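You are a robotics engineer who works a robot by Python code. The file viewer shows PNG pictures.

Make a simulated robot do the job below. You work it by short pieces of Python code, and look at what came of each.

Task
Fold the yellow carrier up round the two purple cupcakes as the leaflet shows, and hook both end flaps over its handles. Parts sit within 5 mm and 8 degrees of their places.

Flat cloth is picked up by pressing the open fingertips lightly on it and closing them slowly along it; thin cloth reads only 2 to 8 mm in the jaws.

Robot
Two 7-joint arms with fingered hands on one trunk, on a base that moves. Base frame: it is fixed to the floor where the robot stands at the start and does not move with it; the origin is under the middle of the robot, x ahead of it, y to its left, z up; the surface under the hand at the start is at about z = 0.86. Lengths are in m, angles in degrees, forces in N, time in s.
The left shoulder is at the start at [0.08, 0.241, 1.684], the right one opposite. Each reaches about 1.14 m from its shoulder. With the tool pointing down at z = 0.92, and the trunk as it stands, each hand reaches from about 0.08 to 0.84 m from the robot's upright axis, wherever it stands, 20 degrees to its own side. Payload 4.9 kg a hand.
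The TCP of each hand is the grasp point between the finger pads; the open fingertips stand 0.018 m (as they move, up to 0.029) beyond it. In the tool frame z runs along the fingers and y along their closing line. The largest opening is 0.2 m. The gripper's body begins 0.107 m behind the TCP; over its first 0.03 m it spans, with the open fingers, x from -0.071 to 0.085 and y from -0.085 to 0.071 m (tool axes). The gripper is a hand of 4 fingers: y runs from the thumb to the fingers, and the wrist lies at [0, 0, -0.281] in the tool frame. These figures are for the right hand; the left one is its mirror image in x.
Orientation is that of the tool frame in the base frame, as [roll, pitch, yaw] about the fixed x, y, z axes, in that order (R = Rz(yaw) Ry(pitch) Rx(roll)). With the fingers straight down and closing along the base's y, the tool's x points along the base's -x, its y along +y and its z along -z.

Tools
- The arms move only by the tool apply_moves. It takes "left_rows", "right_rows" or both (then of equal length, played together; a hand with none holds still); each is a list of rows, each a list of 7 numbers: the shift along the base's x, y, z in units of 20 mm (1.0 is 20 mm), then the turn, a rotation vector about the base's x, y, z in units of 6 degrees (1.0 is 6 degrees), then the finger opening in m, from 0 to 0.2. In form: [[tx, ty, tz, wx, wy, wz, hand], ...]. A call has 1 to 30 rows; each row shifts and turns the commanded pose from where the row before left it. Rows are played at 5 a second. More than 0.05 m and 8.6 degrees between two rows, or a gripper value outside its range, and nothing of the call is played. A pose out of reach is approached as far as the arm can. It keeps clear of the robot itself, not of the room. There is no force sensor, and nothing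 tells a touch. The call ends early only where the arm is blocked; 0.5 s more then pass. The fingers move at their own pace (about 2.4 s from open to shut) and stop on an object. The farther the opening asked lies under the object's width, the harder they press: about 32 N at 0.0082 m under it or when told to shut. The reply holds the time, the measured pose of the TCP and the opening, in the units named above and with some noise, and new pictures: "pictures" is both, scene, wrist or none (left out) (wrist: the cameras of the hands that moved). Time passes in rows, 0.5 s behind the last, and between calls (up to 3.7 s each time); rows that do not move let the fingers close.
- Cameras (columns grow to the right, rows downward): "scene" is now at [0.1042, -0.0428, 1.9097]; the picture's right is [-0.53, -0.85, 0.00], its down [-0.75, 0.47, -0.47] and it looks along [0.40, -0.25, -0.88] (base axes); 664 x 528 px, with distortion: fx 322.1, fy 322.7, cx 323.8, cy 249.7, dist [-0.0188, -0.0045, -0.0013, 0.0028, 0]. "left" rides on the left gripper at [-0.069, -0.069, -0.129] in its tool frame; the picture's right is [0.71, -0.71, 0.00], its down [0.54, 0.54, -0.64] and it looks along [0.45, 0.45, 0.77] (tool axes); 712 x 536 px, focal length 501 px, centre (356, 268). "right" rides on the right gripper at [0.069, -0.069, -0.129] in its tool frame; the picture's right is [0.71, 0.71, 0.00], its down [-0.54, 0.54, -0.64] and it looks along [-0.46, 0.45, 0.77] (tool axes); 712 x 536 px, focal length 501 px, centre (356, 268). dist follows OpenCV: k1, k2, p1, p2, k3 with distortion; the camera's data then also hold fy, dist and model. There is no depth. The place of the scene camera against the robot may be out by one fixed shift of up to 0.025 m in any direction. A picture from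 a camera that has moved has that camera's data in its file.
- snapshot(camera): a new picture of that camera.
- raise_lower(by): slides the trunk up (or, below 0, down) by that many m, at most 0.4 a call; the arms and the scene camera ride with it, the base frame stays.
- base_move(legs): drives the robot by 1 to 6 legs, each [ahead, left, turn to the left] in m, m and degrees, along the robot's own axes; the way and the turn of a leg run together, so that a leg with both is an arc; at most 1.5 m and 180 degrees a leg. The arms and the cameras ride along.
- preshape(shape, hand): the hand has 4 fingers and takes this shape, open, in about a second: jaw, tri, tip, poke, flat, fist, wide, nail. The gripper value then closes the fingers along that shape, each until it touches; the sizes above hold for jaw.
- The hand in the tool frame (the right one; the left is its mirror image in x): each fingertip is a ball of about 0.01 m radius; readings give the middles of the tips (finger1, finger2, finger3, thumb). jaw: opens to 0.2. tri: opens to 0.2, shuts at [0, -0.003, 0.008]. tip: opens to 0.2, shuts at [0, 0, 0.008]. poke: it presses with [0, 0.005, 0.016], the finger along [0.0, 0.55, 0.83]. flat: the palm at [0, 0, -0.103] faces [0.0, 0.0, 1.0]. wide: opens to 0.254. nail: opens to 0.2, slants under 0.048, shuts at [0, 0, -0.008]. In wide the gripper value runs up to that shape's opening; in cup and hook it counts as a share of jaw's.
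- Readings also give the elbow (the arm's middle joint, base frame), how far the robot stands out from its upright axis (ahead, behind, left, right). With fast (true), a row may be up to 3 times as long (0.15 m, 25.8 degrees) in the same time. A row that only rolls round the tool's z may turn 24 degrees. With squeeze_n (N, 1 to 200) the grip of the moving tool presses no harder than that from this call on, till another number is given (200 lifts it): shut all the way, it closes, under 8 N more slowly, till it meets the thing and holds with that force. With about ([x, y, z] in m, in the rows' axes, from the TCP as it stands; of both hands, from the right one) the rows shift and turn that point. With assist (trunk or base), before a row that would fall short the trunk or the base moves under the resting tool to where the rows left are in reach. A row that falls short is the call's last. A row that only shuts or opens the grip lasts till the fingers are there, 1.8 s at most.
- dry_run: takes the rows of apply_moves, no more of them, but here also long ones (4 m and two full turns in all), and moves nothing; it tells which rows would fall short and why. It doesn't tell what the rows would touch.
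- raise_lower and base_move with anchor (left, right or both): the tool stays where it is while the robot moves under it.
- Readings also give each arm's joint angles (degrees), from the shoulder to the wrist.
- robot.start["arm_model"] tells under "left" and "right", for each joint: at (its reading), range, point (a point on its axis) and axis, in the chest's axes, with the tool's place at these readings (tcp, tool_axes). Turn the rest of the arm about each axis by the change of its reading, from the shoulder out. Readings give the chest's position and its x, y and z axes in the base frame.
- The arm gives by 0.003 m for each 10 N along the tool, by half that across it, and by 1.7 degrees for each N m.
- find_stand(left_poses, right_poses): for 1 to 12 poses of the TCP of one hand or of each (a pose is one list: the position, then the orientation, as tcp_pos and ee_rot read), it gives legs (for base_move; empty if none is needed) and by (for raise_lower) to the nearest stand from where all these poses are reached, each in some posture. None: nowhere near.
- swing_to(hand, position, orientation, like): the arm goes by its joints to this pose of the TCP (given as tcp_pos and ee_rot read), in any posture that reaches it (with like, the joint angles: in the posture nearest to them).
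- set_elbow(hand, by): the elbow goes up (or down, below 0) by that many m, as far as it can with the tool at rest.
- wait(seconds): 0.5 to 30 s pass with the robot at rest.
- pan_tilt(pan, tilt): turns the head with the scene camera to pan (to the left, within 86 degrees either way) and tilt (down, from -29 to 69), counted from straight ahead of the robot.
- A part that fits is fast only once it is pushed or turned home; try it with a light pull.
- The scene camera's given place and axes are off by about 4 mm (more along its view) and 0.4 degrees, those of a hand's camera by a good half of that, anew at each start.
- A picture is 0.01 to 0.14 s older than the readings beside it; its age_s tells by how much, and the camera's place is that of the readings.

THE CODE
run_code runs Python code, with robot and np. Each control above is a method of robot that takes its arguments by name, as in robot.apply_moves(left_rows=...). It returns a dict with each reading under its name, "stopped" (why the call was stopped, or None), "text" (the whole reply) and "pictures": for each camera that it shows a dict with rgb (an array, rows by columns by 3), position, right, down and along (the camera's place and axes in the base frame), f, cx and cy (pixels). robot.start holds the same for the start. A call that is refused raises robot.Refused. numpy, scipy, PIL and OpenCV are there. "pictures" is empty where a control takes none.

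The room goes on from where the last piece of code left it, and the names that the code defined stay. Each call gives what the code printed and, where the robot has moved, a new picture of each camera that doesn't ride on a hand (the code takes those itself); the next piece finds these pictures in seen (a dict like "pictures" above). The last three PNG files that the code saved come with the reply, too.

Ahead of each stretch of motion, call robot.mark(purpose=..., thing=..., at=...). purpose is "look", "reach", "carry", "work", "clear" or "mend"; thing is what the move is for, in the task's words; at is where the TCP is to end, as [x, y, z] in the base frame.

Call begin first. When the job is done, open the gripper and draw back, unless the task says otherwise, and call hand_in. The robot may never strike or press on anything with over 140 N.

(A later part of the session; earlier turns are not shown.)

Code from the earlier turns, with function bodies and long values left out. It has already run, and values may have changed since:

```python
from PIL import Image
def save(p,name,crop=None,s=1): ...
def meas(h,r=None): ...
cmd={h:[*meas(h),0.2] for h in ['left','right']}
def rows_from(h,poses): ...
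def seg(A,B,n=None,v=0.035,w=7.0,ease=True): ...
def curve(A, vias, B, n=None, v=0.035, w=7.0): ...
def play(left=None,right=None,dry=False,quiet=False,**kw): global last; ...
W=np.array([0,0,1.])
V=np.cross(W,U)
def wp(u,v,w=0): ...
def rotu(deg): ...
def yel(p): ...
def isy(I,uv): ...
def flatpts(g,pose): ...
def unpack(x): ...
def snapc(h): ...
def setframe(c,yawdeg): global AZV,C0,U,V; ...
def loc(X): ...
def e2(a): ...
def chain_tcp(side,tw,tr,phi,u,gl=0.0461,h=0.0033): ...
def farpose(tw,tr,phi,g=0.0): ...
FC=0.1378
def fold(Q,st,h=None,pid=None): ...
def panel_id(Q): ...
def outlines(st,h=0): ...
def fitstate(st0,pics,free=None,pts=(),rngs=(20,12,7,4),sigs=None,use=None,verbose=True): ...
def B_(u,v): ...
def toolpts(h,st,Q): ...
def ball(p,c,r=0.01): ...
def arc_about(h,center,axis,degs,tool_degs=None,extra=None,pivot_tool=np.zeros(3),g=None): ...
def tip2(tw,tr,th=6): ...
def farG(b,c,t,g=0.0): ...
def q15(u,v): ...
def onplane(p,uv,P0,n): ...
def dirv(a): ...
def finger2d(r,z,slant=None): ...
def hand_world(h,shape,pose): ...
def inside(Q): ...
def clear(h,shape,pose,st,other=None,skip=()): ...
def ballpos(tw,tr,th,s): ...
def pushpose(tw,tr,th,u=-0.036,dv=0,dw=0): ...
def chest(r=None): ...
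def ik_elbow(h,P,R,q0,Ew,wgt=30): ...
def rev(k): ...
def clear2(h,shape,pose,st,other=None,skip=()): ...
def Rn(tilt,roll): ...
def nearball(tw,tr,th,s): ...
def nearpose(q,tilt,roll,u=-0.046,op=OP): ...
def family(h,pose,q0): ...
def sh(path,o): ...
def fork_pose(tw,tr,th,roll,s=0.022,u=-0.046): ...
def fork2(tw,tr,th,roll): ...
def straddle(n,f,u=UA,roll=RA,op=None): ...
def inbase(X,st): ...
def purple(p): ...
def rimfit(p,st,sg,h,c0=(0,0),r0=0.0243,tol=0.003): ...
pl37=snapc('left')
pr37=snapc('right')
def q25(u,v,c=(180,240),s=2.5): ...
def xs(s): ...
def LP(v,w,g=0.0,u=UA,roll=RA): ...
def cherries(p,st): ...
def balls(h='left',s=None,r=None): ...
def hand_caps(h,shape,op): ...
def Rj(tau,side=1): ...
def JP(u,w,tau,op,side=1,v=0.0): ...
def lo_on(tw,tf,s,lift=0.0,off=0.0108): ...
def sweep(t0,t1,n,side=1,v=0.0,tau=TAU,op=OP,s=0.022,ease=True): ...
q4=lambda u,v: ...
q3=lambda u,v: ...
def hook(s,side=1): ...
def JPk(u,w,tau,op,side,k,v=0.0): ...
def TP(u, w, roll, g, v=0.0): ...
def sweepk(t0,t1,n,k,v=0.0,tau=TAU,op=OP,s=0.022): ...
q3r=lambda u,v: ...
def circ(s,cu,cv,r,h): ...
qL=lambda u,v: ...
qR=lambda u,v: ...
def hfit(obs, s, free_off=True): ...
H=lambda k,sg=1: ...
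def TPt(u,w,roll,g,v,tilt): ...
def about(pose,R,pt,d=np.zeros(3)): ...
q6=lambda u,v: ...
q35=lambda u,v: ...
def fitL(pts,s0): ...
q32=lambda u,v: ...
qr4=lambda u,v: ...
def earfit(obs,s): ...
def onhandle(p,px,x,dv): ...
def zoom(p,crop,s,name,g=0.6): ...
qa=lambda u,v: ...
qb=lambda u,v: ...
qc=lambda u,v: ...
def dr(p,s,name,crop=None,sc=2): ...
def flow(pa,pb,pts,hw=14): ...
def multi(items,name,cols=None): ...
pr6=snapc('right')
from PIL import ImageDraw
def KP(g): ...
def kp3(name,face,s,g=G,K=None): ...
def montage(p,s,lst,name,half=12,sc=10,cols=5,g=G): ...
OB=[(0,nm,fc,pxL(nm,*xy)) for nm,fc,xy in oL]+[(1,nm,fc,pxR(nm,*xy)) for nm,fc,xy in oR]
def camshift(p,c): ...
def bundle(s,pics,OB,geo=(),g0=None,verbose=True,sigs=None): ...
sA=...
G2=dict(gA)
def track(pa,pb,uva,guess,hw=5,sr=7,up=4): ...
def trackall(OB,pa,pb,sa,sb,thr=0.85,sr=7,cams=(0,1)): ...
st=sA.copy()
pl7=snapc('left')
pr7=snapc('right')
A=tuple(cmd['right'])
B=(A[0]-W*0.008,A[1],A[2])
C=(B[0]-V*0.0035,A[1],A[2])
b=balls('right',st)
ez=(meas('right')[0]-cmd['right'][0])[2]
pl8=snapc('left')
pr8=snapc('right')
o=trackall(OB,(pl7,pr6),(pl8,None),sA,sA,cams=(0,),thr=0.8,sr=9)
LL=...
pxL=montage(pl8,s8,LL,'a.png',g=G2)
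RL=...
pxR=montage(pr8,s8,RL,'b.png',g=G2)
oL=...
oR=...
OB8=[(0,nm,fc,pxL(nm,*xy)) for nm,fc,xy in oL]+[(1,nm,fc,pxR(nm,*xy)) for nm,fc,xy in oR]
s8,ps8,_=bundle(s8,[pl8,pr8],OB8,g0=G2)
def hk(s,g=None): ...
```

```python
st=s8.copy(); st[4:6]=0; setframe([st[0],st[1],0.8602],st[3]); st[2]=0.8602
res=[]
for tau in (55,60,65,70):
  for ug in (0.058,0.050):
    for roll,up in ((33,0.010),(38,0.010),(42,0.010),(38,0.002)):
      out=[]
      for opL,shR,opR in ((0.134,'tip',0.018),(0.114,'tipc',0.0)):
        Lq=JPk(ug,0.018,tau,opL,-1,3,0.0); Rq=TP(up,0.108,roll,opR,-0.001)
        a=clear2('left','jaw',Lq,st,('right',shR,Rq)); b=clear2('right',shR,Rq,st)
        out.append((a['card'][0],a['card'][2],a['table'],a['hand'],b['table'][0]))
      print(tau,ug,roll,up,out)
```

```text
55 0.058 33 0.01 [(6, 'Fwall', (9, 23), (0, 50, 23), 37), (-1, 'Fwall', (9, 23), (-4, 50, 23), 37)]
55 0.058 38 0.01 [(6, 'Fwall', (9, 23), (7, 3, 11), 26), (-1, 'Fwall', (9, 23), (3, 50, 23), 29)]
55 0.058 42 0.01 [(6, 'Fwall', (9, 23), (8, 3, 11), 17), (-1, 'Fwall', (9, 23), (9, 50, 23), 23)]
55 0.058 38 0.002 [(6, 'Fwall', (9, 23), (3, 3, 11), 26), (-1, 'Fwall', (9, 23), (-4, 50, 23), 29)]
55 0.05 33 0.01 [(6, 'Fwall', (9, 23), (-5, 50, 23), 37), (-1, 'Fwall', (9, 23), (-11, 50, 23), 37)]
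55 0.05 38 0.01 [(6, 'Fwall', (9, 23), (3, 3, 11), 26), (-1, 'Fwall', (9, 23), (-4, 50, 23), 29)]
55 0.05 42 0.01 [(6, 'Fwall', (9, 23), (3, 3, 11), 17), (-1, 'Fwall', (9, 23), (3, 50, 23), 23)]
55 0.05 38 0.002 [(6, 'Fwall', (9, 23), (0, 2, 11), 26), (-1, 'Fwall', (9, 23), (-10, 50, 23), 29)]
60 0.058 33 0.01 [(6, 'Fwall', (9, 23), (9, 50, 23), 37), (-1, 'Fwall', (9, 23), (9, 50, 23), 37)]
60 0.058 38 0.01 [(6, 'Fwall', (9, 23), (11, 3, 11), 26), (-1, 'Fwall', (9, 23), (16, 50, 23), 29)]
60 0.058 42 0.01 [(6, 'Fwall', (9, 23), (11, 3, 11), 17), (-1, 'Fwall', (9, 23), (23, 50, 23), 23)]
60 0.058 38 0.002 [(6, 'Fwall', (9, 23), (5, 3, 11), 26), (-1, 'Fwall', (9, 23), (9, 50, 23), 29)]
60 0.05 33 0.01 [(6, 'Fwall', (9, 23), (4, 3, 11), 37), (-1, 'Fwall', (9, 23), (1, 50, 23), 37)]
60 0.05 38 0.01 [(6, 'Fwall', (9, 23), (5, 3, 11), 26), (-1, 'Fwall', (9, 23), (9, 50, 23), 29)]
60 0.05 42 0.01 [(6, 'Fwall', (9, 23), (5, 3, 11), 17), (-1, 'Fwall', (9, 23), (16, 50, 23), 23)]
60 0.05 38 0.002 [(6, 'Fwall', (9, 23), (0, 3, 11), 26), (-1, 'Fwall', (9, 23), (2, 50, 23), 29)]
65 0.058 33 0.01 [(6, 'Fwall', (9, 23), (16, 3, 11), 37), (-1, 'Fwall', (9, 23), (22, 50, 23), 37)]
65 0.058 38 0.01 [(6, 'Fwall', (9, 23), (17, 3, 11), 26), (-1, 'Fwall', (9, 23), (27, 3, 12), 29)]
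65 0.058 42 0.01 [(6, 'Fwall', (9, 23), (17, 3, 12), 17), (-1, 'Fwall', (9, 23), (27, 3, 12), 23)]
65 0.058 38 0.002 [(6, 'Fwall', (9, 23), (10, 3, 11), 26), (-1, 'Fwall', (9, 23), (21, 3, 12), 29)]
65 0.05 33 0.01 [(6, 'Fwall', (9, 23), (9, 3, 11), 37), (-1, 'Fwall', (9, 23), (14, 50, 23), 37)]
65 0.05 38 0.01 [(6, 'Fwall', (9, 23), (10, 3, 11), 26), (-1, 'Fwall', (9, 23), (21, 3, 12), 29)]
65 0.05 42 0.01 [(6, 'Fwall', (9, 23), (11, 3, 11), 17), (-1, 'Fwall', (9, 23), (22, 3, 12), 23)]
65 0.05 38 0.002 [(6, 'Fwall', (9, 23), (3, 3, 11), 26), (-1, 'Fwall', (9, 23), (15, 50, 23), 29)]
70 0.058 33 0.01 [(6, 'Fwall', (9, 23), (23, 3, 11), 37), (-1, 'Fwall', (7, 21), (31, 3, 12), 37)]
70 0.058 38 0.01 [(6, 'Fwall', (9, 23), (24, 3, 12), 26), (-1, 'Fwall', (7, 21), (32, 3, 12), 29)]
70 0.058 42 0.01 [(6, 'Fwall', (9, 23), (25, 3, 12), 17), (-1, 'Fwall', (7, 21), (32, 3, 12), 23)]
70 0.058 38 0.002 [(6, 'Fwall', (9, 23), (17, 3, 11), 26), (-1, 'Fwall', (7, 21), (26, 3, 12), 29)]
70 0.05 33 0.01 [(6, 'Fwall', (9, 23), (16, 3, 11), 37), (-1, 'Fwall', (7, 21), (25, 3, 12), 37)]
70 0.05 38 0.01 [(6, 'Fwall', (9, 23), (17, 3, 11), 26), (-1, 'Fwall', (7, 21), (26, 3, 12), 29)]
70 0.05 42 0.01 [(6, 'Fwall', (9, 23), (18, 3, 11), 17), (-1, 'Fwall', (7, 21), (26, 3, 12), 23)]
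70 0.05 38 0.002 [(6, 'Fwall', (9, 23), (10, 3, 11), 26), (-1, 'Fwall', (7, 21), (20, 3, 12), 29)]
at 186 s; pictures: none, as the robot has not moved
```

```python
A=tuple(cmd['right']); Lp=(meas('left')[0],meas('left')[1],0.052)
B=TPt(0.011,0.108,35,0.020,0.001,0.0); z=B[1][:,2]
# tilt sign check: positive rotu(tilt) should lean the hand's back toward +v
print('back dir v for tilt +4:',(-TPt(0,0.1,35,0,0,4)[1][:,2])@V)
tl=-4.0 if (-TPt(0,0.1,35,0,0,4)[1][:,2])@V>0 else 4.0
B=TPt(0.011,0.108,35,0.020,0.001,tl); z=B[1][:,2]
path=curve(A,[A[0]+W*0.022+V*0.001],B,7)
gs=[0.056,0.056,0.052,0.042,0.032,0.024,0.020]
path=[(p,R_,g) for (p,R_,_),g in zip(path,gs)]
cl=[clear2('right','tip',p,st,('left','jaw',Lp)) for p in path]
for p,c in zip(path,cl): print((loc(p[0]+p[1][:,2]*0.008)*1000).round(0),c)
r=robot.dry_run(right_rows=rows_from('right',path)); print(r['text'])
Lq=JPk(0.056,0.018,65,0.134,-1,3,0.0)
r=robot.dry_run(left_rows=rows_from('left',seg(tuple(cmd['left']),Lq,8))); print(r['text'])
```

```text
back dir v for tilt +4: -0.05714115806989167
[19.  2. 78.] {'card': (1, 13, 'Nroof'), 'cup': 28, 'leaf': 155, 'table': (17, 3), 'hand': (19, 21, 1)}
[19.  2. 83.] {'card': (5, 13, 'Nroof'), 'cup': 32, 'leaf': 157, 'table': (20, 3), 'hand': (20, 21, 1)}
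[18.  2. 89.] {'card': (10, 13, 'Nroof'), 'cup': 36, 'leaf': 158, 'table': (23, 3), 'hand': (21, 21, 1)}
[17.  2. 94.] {'card': (15, 13, 'Nhandle'), 'cup': 38, 'leaf': 160, 'table': (26, 3), 'hand': (21, 22, 0)}
[ 15.   2. 100.] {'card': (10, 13, 'Nhandle'), 'cup': 41, 'leaf': 162, 'table': (29, 3), 'hand': (18, 23, 0)}
[ 13.   2. 105.] {'card': (6, 13, 'Nhandle'), 'cup': 45, 'leaf': 164, 'table': (31, 3), 'hand': (15, 23, 0)}
[ 11.   1. 108.] {'card': (5, 13, 'Nhandle'), 'cup': 48, 'leaf': 166, 'table': (33, 3), 'hand': (13, 23, 50)}
every row is in reach
right fingertips at the last pose, as now bent (base frame): [[0.548, -0.541, 0.902], [0.478, -0.422, 0.967], [0.481, -0.311, 1.069], [0.55, -0.405, 0.971]]
every row is in reach
left fingertips at the last pose, as now bent (base frame): [[0.481, -0.388, 0.951], [0.529, -0.377, 0.951], [0.525, -0.357, 0.905], [0.475, -0.368, 0.905]]
at 186 s; pictures: scene
```

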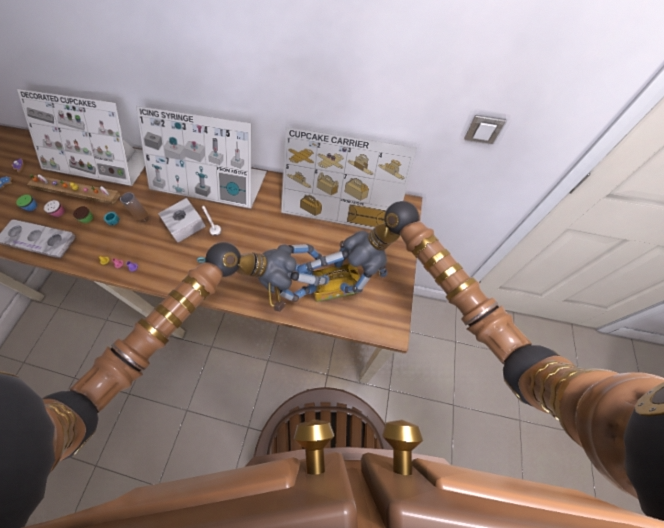

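```python
A=tuple(cmd['right']); nb=wp(0.017,-0.034,0.078)
B=about(A,rotu(-2.5),nb,-W*0.002); C=(B[0]-V*0.003,B[1],B[2])
print('far ball dz',((rotu(-2.5)@(V*0.074))[2]))
robot.mark(purpose='work',thing='side walls of the yellow carrier',at=[float(x) for x in C[0]])
r=play(right=seg(A,B,3)+seg(B,C,5)); print(balls('right',st))
pl9=snapc('left'); pr9=snapc('right')
o=trackall(OB8,(pl8,pr8),(pl9,pr9),s8,s8,thr=0.85,sr=10); print(len(o),[a[1] for a in OB8 if a[1] not in [b[1] for b in o]])
s9,ps9,_=bundle(s8,[pl9,pr9],o,g0=G2,sigs={'roll':1.0}); hk(s9)
print('8 again'); s8b=bundle(s8,[pl8,pr8],OB8,g0=G2,sigs={'roll':1.0})[0]
dr(ps9[0],s9,'a.png',(150,0,620,300),3); dr(ps9[1],s9,'b.png',(150,0,650,380),3)
```

```text
far ball dz -0.0032278346650348646
right tcp [ 0.5159 -0.4248  0.9456] err mm [0.5 3.2 8.1] rot err [ 0.1 -0.1 -0.3] grip 0.0562 q [58.6, 24.9, -89.5, 93.1, 52.2, -85.7, -160.4]
[[ 155.3   -3.3   28.7]
 [  16.1  -35.7   79.5]
 [-102.3    4.1  165.9]
 [  16.8   38.1   76.6]]
22 ['f3LN', 'f3LF', 's1LF', 'e1LF', 'b1RF', 'f3RF', 'e2RF', 'e1RF', 'h2LN']
{'x': (0.5104, 0.0012), 'y': (-0.4051, 0.0012), 'z': (0.8605, 0.0008), 'yaw': (-76.6, 0.2), 'roll': (0.8, 0.2), 'pitch': (0.1, 0.2), 'Fw': (87.9, 0.2), 'Fr': (99.3, 0.4), 'Fh': (-91.9, 0.6), 'Nw': (91.9, 0.2), 'Nr': (95.1, 0.5), 'Nh': (-101.6, 0.6), 'Rw': (87.2, 0.2), 'Rf': (47.0, 0.5), 'Lw': (87.4, 0.2), 'Lf': (46.6, 2.7)}
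cams [array([-0. , -0.4, -0.7]), array([0. , 0.4, 0.3])] {}
[('f1LN', [1.2, -0.2]), ('b1RN', [-0.2, 1.3]), ('w1RF', [0.3, 1.2]), ('h2LF', [1.2, 0.0])] rms 0.5090193806226796
crease F,N [ 4.7 61.6] [-0.  61.7] bar F,N [  0.5 107.5] [ -3.7 107.6] roof sag F,N 7.1 7.0
R hinge [73.4 66.8] [('e3F', np.float64(41.6), np.float64(2.8)), ('h1F', np.float64(60.5), np.float64(-0.3)), ('e3N', np.float64(41.7), np.float64(2.9)), ('h1N', np.float64(60.7), np.float64(-0.2))]
L hinge [-73.2  66.8] [('e3F', np.float64(41.4), np.float64(2.9)), ('h1F', np.float64(60.4), np.float64(-0.3)), ('e3N', np.float64(41.5), np.float64(3.0)), ('h1N', np.float64(60.5), np.float64(-0.2))]
8 again
{'x': (0.512, 0.0012), 'y': (-0.4049, 0.0012), 'z': (0.8605, 0.0008), 'yaw': (-76.7, 0.2), 'roll': (1.0, 0.2), 'pitch': (0.1, 0.1), 'Fw': (87.3, 0.1), 'Fr': (99.2, 0.3), 'Fh': (-92.0, 0.4), 'Nw': (92.0, 0.2), 'Nr': (95.1, 0.4), 'Nh': (-101.4, 0.4), 'Rw': (87.2, 0.1), 'Rf': (46.6, 0.4), 'Lw': (87.3, 0.2), 'Lf': (46.9, 0.7)}
cams [array([ 0.1, -0.7, -0.7]), array([-0.1,  0.7,  0.2])] {}
[('f1LN', [1.6, -0.2]), ('o1RN', [1.0, -0.1]), ('b1RN', [-0.2, 1.0]), ('w1RF', [0.8, 1.0])] rms 0.49019944364676205
crease F,N [ 5.2 62. ] [ 0.1 61.7] bar F,N [  1.6 107.8] [ -3.4 107.6] roof sag F,N 6.5 7.1
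at 188 s; pictures: scene, a.png, b.png
```

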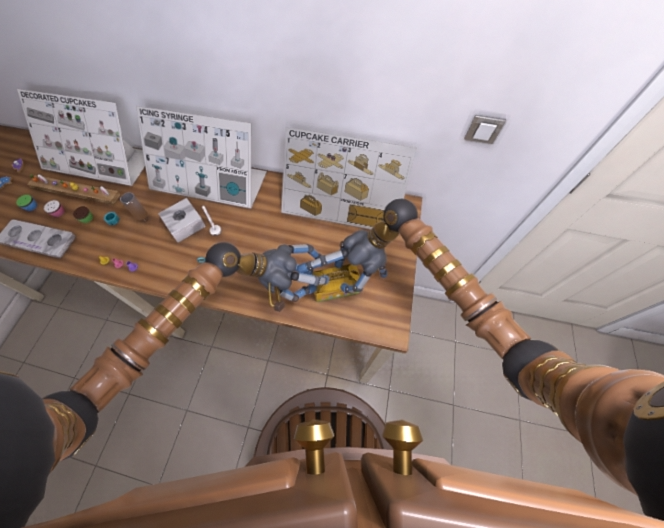

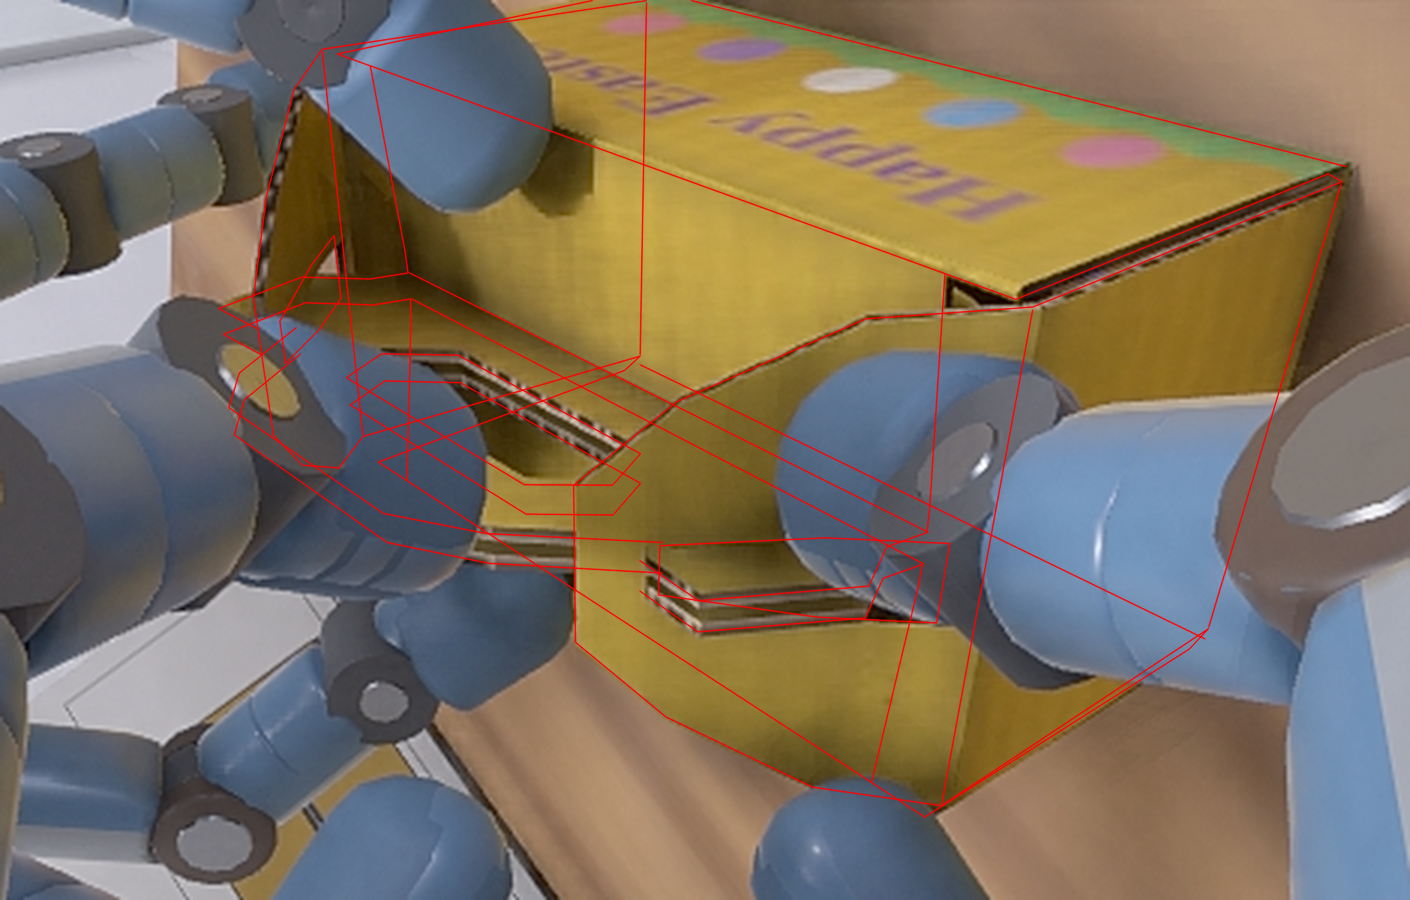

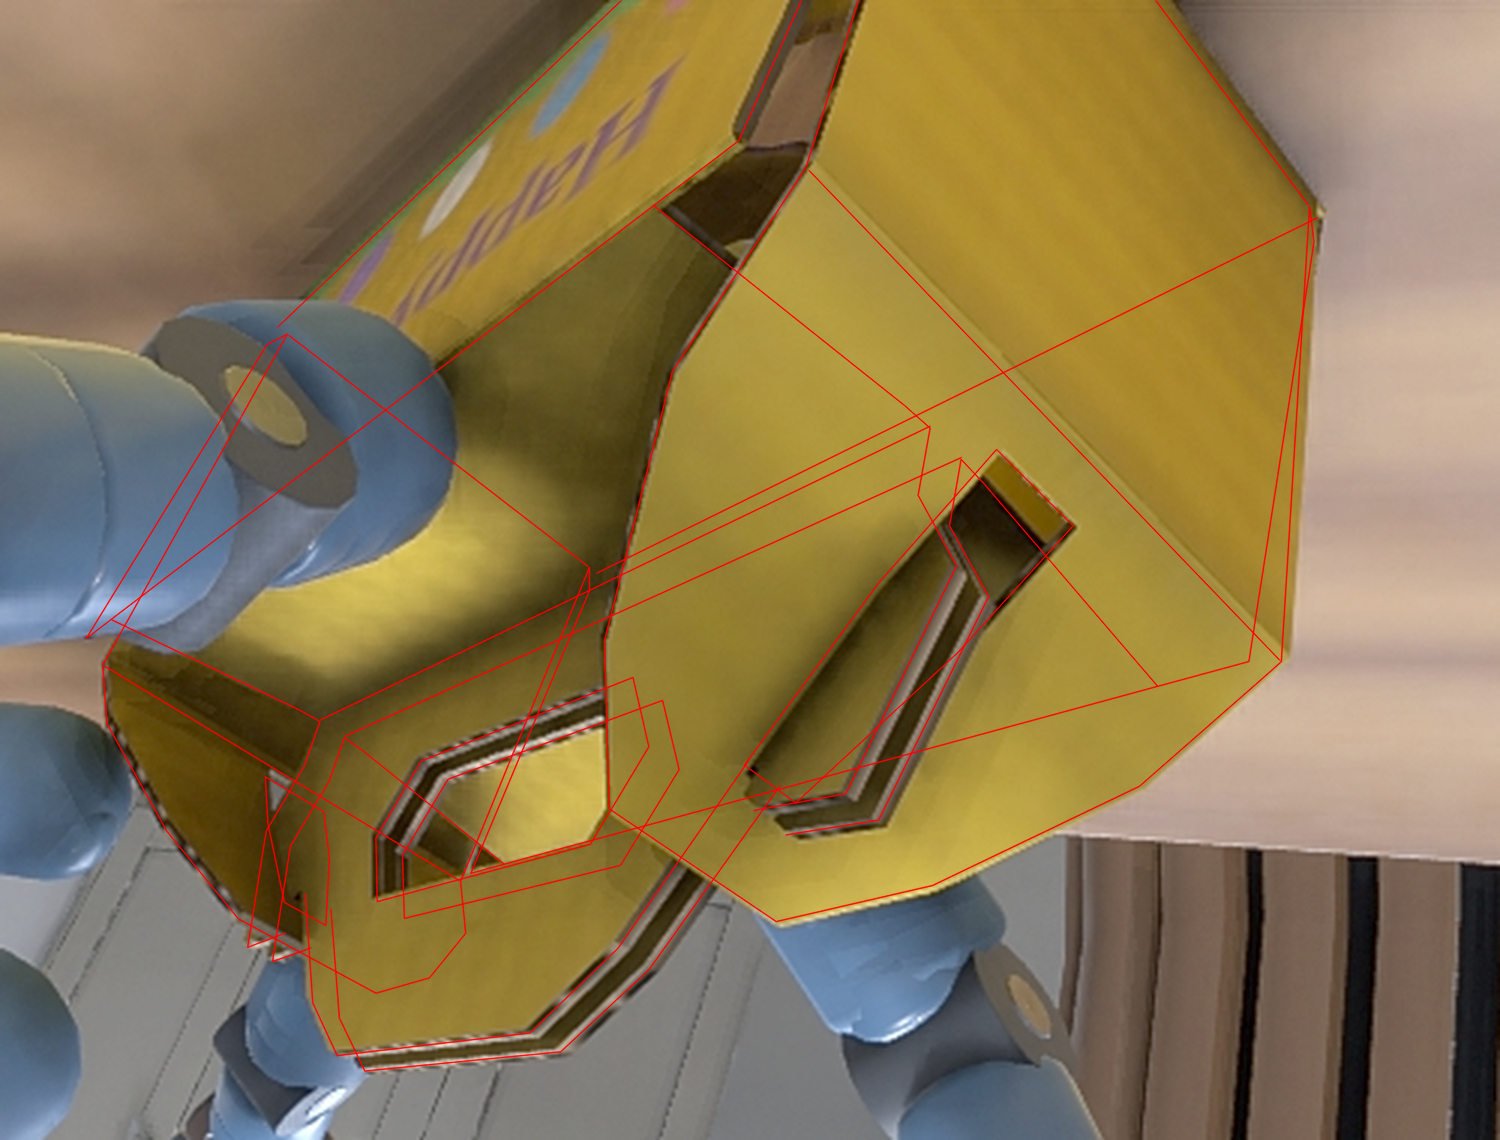

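```python
def sheet(keys,name,cols=4,sc=0.5):
    ims=[]
    for k in keys:
        p=globals()[k]; im=Image.fromarray(p['rgb']).resize((int(712*sc),int(536*sc))); d=ImageDraw.Draw(im); d.text((3,3),k+' '+str(p.get('time','')),fill=(255,0,0)); ims.append(np.array(im))
    h,w=ims[0].shape[:2]; rows=int(np.ceil(len(ims)/cols)); out=np.zeros((rows*h,cols*w,3),np.uint8)
    for i,a in enumerate(ims): out[(i//cols)*h:(i//cols+1)*h,(i%cols)*w:(i%cols+1)*w]=a
    Image.fromarray(out).save(name)
print(pl37.keys())
sheet(['pl10','pl11','pl12','pl13','pl14','pl15','pl16','pl17','pl18','pl20','pl21','pl22'],'a.png')
sheet(['pl23','pl24','pl25','pl26','pl27','pl28','pl29','pl30','pl31','pl32','pl33','pl34','pl35','pl36','pl37'],'b.png')
sheet(['pr14','pr15','pr16','pr17','pr18','pr19','pr20','pr23','pr24','pr25','pr26','pr28','pr29','pr31','pr32','pr33','pr34','pr35','pr36','pr37'],'c.png')
```

```text
dict_keys(['position', 'right', 'down', 'along', 'f', 'cx', 'cy', 'age_s', 'rgb'])
at 188 s; pictures: a.png, b.png, c.png
```

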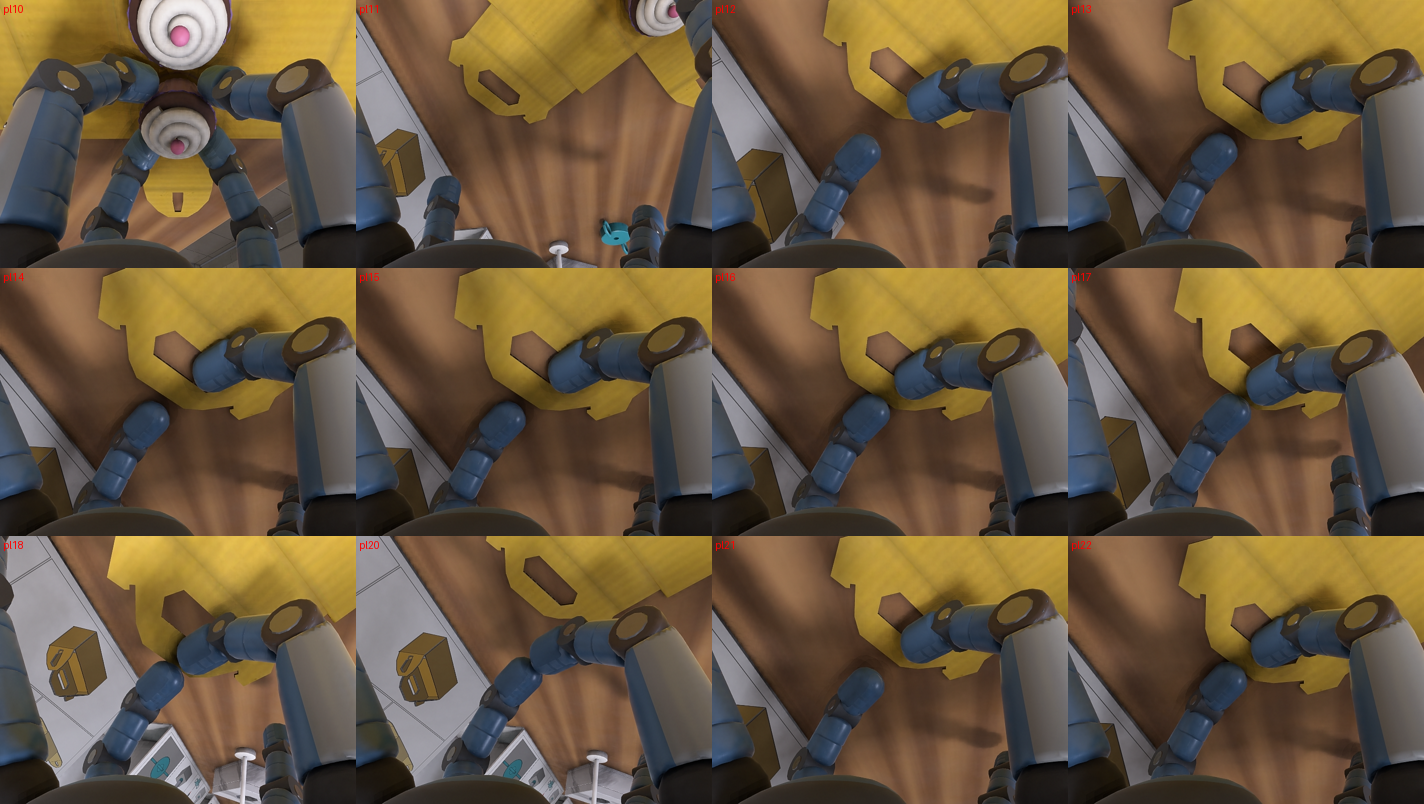

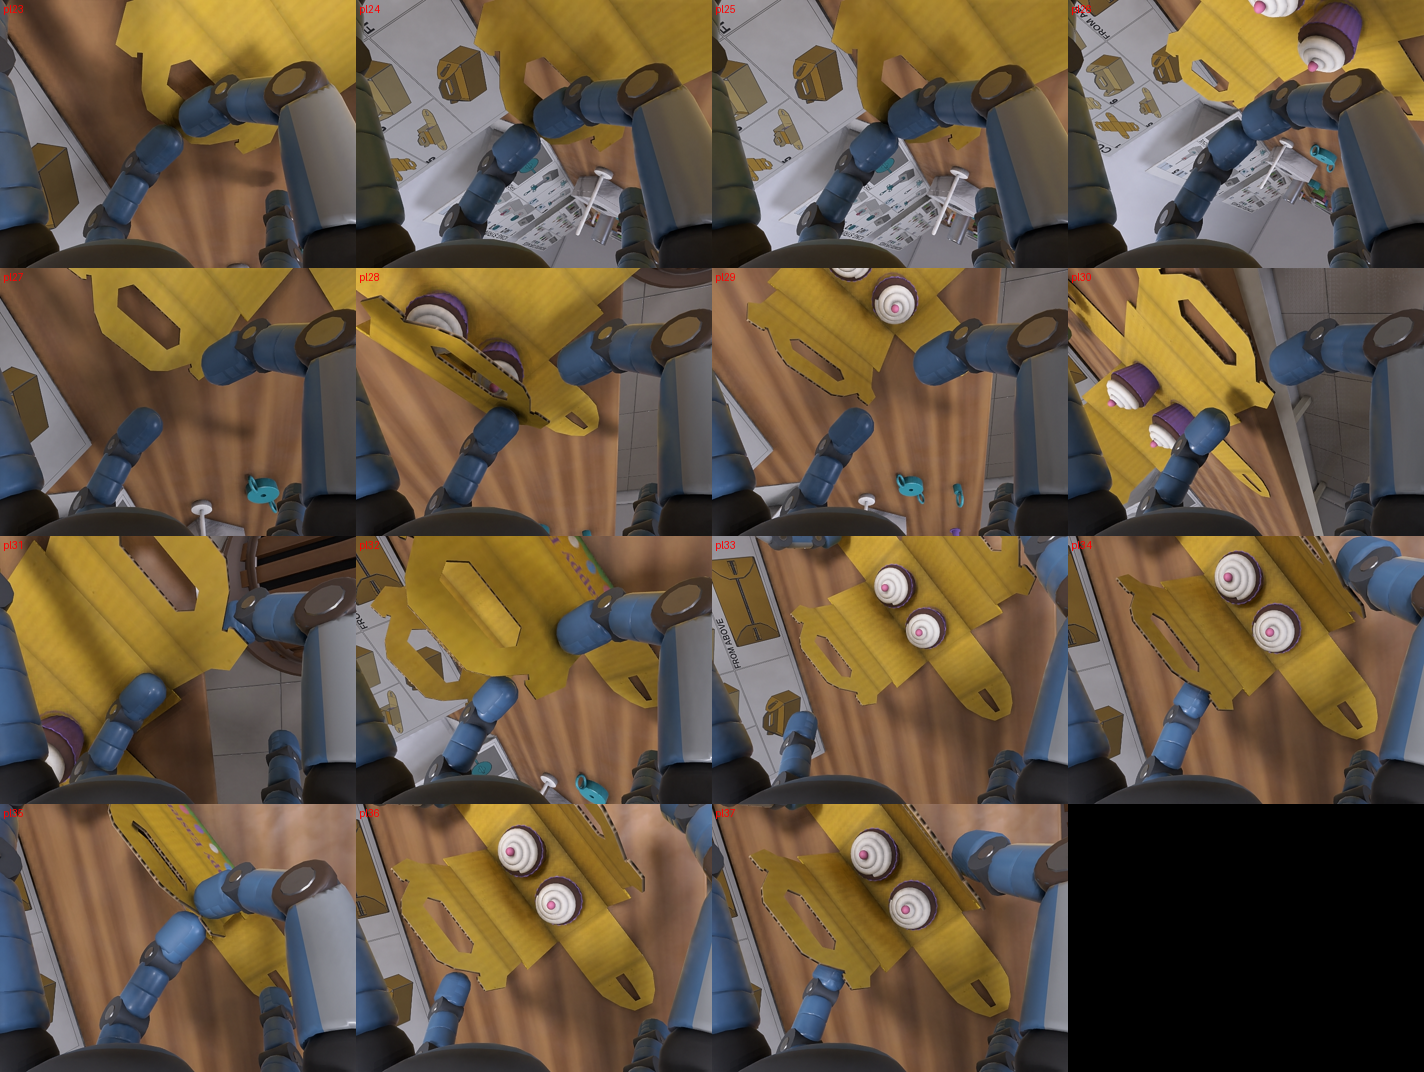

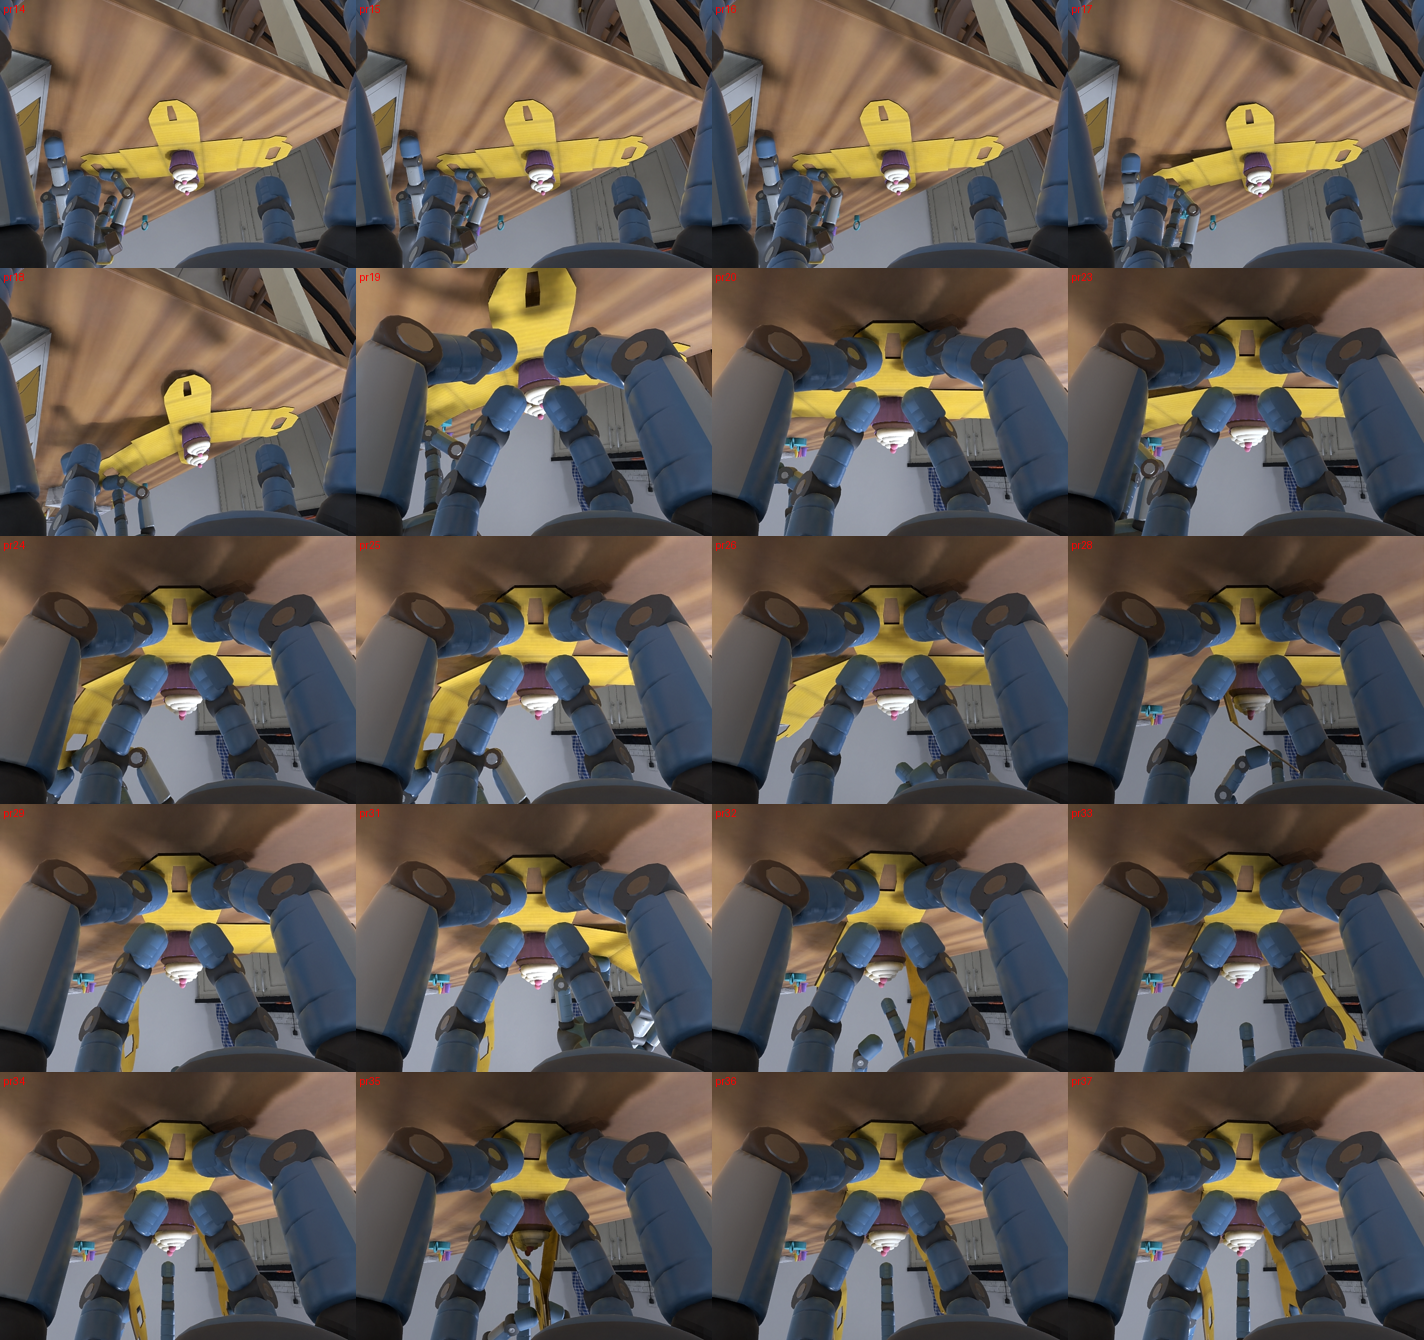

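```python
bg=[(175,400),(230,470),(40,330),(208,60),(300,255),(470,470),(640,30),(600,20)]
for a,b,nm in ((pl7,pl8,'7-8'),(pl8,pl9,'8-9')):
    print(nm,[ (q,(track(a,b,np.array(q,float),np.array(q,float),hw=9,sr=6)[0]-q).round(1).tolist(),round(float(track(a,b,np.array(q,float),np.array(q,float),hw=9,sr=6)[1]),2)) for q in [(330,290),(360,440),(380,400),(450,490),(340,360),(208,80),(600,59),(522,54),(434,30)]])
    print((b['position']-a['position'])*1000)
save(pl9,'a.png'); zoom(pl37,(230,30,480,290),4,'b.png'); zoom(pr37,(270,230,430,400),6,'c.png')
```

```text
7-8 [((330, 290), [0.0, 0.0], 1.0), ((360, 440), [0.0, -0.2], 0.96), ((380, 400), [0.0, 0.0], 0.99), ((450, 490), [2.0, 3.0], 0.99), ((340, 360), [1.0, -1.0], 1.0), ((208, 80), [0.0, -4.8], 0.97), ((600, 59), [-0.8, 0.0], 0.98), ((522, 54), [-0.8, -1.0], 0.99), ((434, 30), [-0.2, -1.0], 0.99)]
[-0.2002  0.2001 -0.0006]
8-9 [((330, 290), [0.0, -0.2], 0.99), ((360, 440), [0.0, 0.0], 0.99), ((380, 400), [-2.0, -3.0], 0.98), ((450, 490), [-2.0, -3.0], 0.99), ((340, 360), [4.0, -3.0], 0.94), ((208, 80), [0.0, -2.2], 0.99), ((600, 59), [-0.5, -4.2], 0.97), ((522, 54), [-0.8, -4.0], 0.99), ((434, 30), [-0.5, -3.5], 0.99)]
[-0.1     0.1002 -0.0003]
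at 188 s; pictures: a.png, b.png, c.png
```

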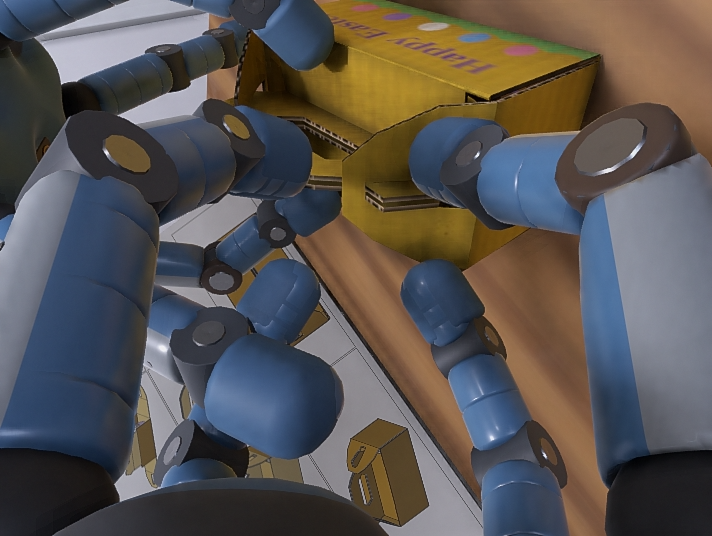

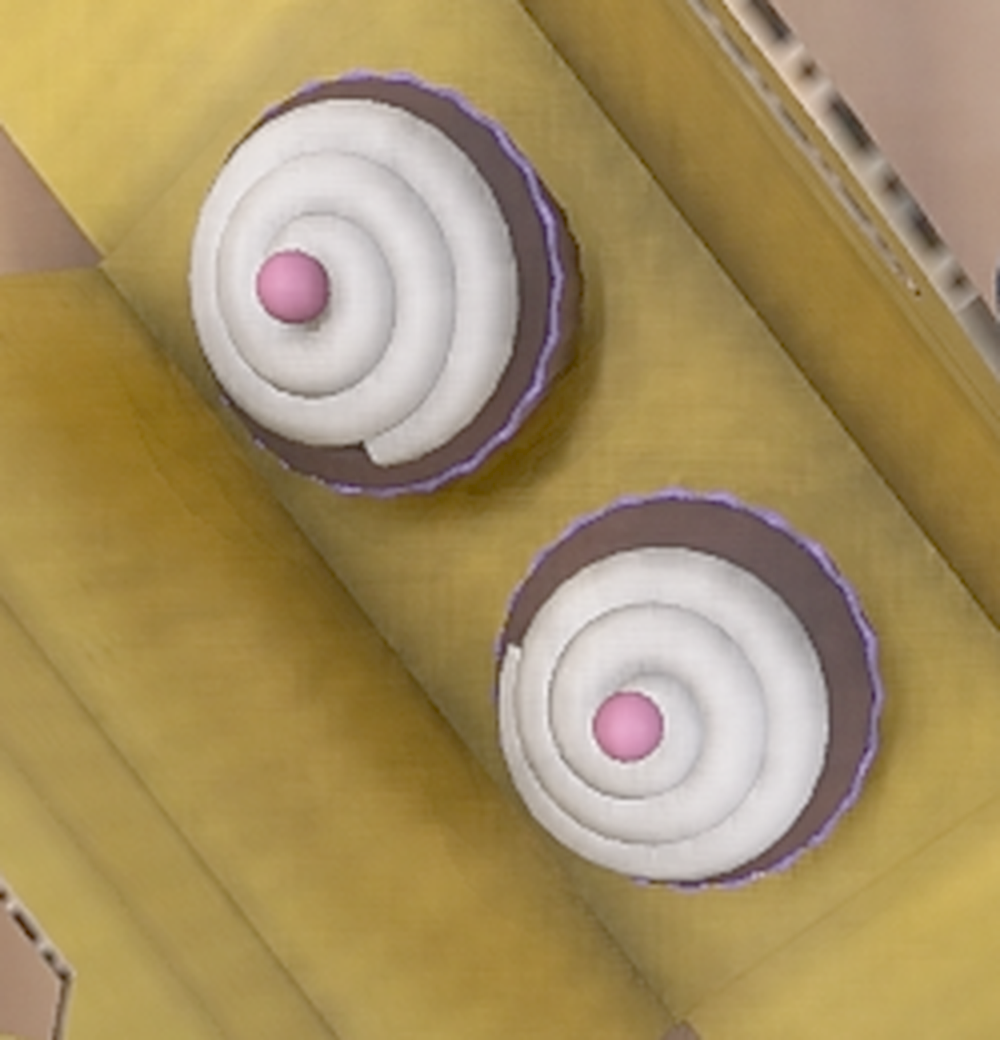

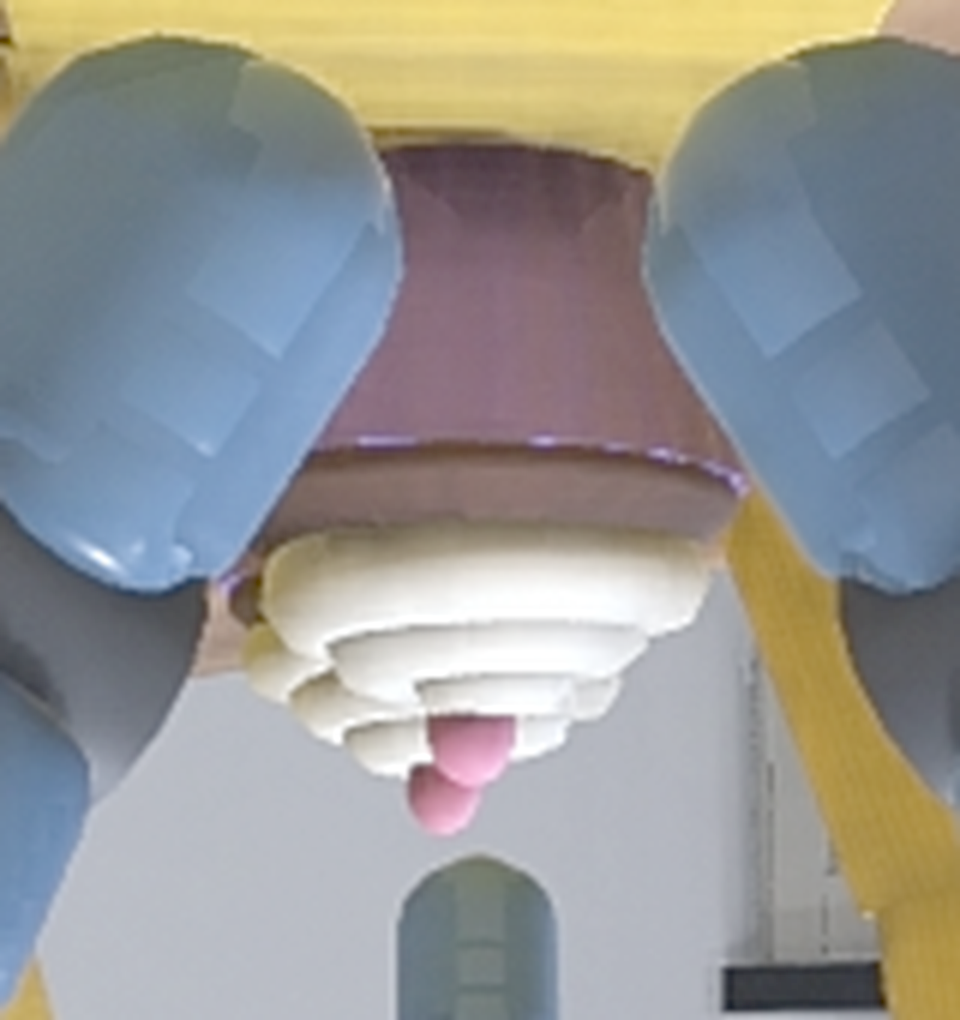

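```python
st=s9.copy(); st[4:6]=0; st[2]=0.8601; st[6]=87.3; setframe([st[0],st[1],0.8601],st[3])
A=tuple(cmd['right']); Lp=(meas('left')[0],meas('left')[1],0.052)
B=TP(0.011,0.108,35,0.020,-0.0005); z=B[1][:,2]
path=curve(A,[A[0]+W*0.026+V*0.002],B,8)
gs=[0.056,0.056,0.056,0.050,0.041,0.032,0.024,0.020]
path=[(p,R_,g) for (p,R_,_),g in zip(path,gs)]
cl=[clear2('right','tip',p,st,('left','jaw',Lp)) for p in path]
print([(c['card'][0],c['hand'][0],c['table'][0]) for c in cl])
if min(c['hand'][0] for c in cl)>=5 and min(c['card'][0] for c in cl[2:])>=4:
    robot.mark(purpose='reach',thing='handles of the yellow carrier',at=[float(x) for x in B[0]])
    r=play(right=path); print(balls('right',st))
    plA=snapc('left'); prA=snapc('right')
    o=trackall(OB8,(pl8,pr8),(plA,prA),s8,st,thr=0.8,sr=10); print(len(o),[a[1] for a in OB8 if a[1] not in [b[1] for b in o]])
    s10,ps10,_=bundle(st,[plA,prA],o,g0=G2,sigs={'roll':0.5}); hk(s10)
    dr(ps10[0],s10,'a.png',(150,0,620,300),3); dr(ps10[1],s10,'b.png',(200,0,700,330),3); zoom(plA,(330,160,490,250),8,'c.png')
```

```text
[(-4, 18, 13), (0, 21, 16), (6, 22, 19), (12, 24, 22), (16, 23, 26), (11, 21, 28), (7, 17, 31), (6, 13, 32)]
right tcp [ 0.5122 -0.4195  0.9754] err mm [-1.3  0.9  0.7] rot err [-0.2  0.2  0. ] grip 0.0247 q [63.8, 23.1, -89.9, 96.2, 56.8, -86.2, -164.0]
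[[139.1  -2.   42.3]
 [ 10.3 -23.6 109.4]
 [-97.8  -1.2 209.8]
 [ 10.   19.  109. ]]
23 ['f3LN', 's1LF', 'e1LF', 'b0RN', 'b1RF', 'w1RF', 'r0RF', 'f3RN']
{'x': (0.509, 0.0013), 'y': (-0.4054, 0.0012), 'z': (0.8605, 0.0008), 'yaw': (-76.9, 0.2), 'roll': (0.3, 0.2), 'pitch': (0.0, 0.2), 'Fw': (87.5, 0.4), 'Fr': (99.0, 0.4), 'Fh': (-92.5, 0.8), 'Nw': (91.8, 0.2), 'Nr': (95.3, 0.6), 'Nh': (-101.2, 0.6), 'Rw': (87.1, 0.2), 'Rf': (45.5, 0.8), 'Lw': (87.3, 0.2), 'Lf': (47.2, 1.0)}
cams [array([-0.3, -0. , -0.8]), array([ 0.4,  0. , -0.2])] {}
[('f1RN', [-0.3, 1.0]), ('s1RF', [1.1, -0.3])] rms 0.439967502636265
crease F,N [ 5. 62.] [-0.  61.6] bar F,N [  1.7 107.9] [ -3.2 107.5] roof sag F,N 6.5 7.2
R hinge [73.6 66.8] [('e3F', np.float64(42.1), np.float64(1.7)), ('h1F', np.float64(61.0), np.float64(-2.0)), ('e3N', np.float64(41.8), np.float64(1.5)), ('h1N', np.float64(60.7), np.float64(-2.2))]
L hinge [-73.4  66.8] [('e3F', np.float64(41.8), np.float64(3.3)), ('h1F', np.float64(60.8), np.float64(0.2)), ('e3N', np.float64(41.6), np.float64(3.1)), ('h1N', np.float64(60.6), np.float64(0.0))]
at 190 s; pictures: scene, a.png, b.png, c.png
```

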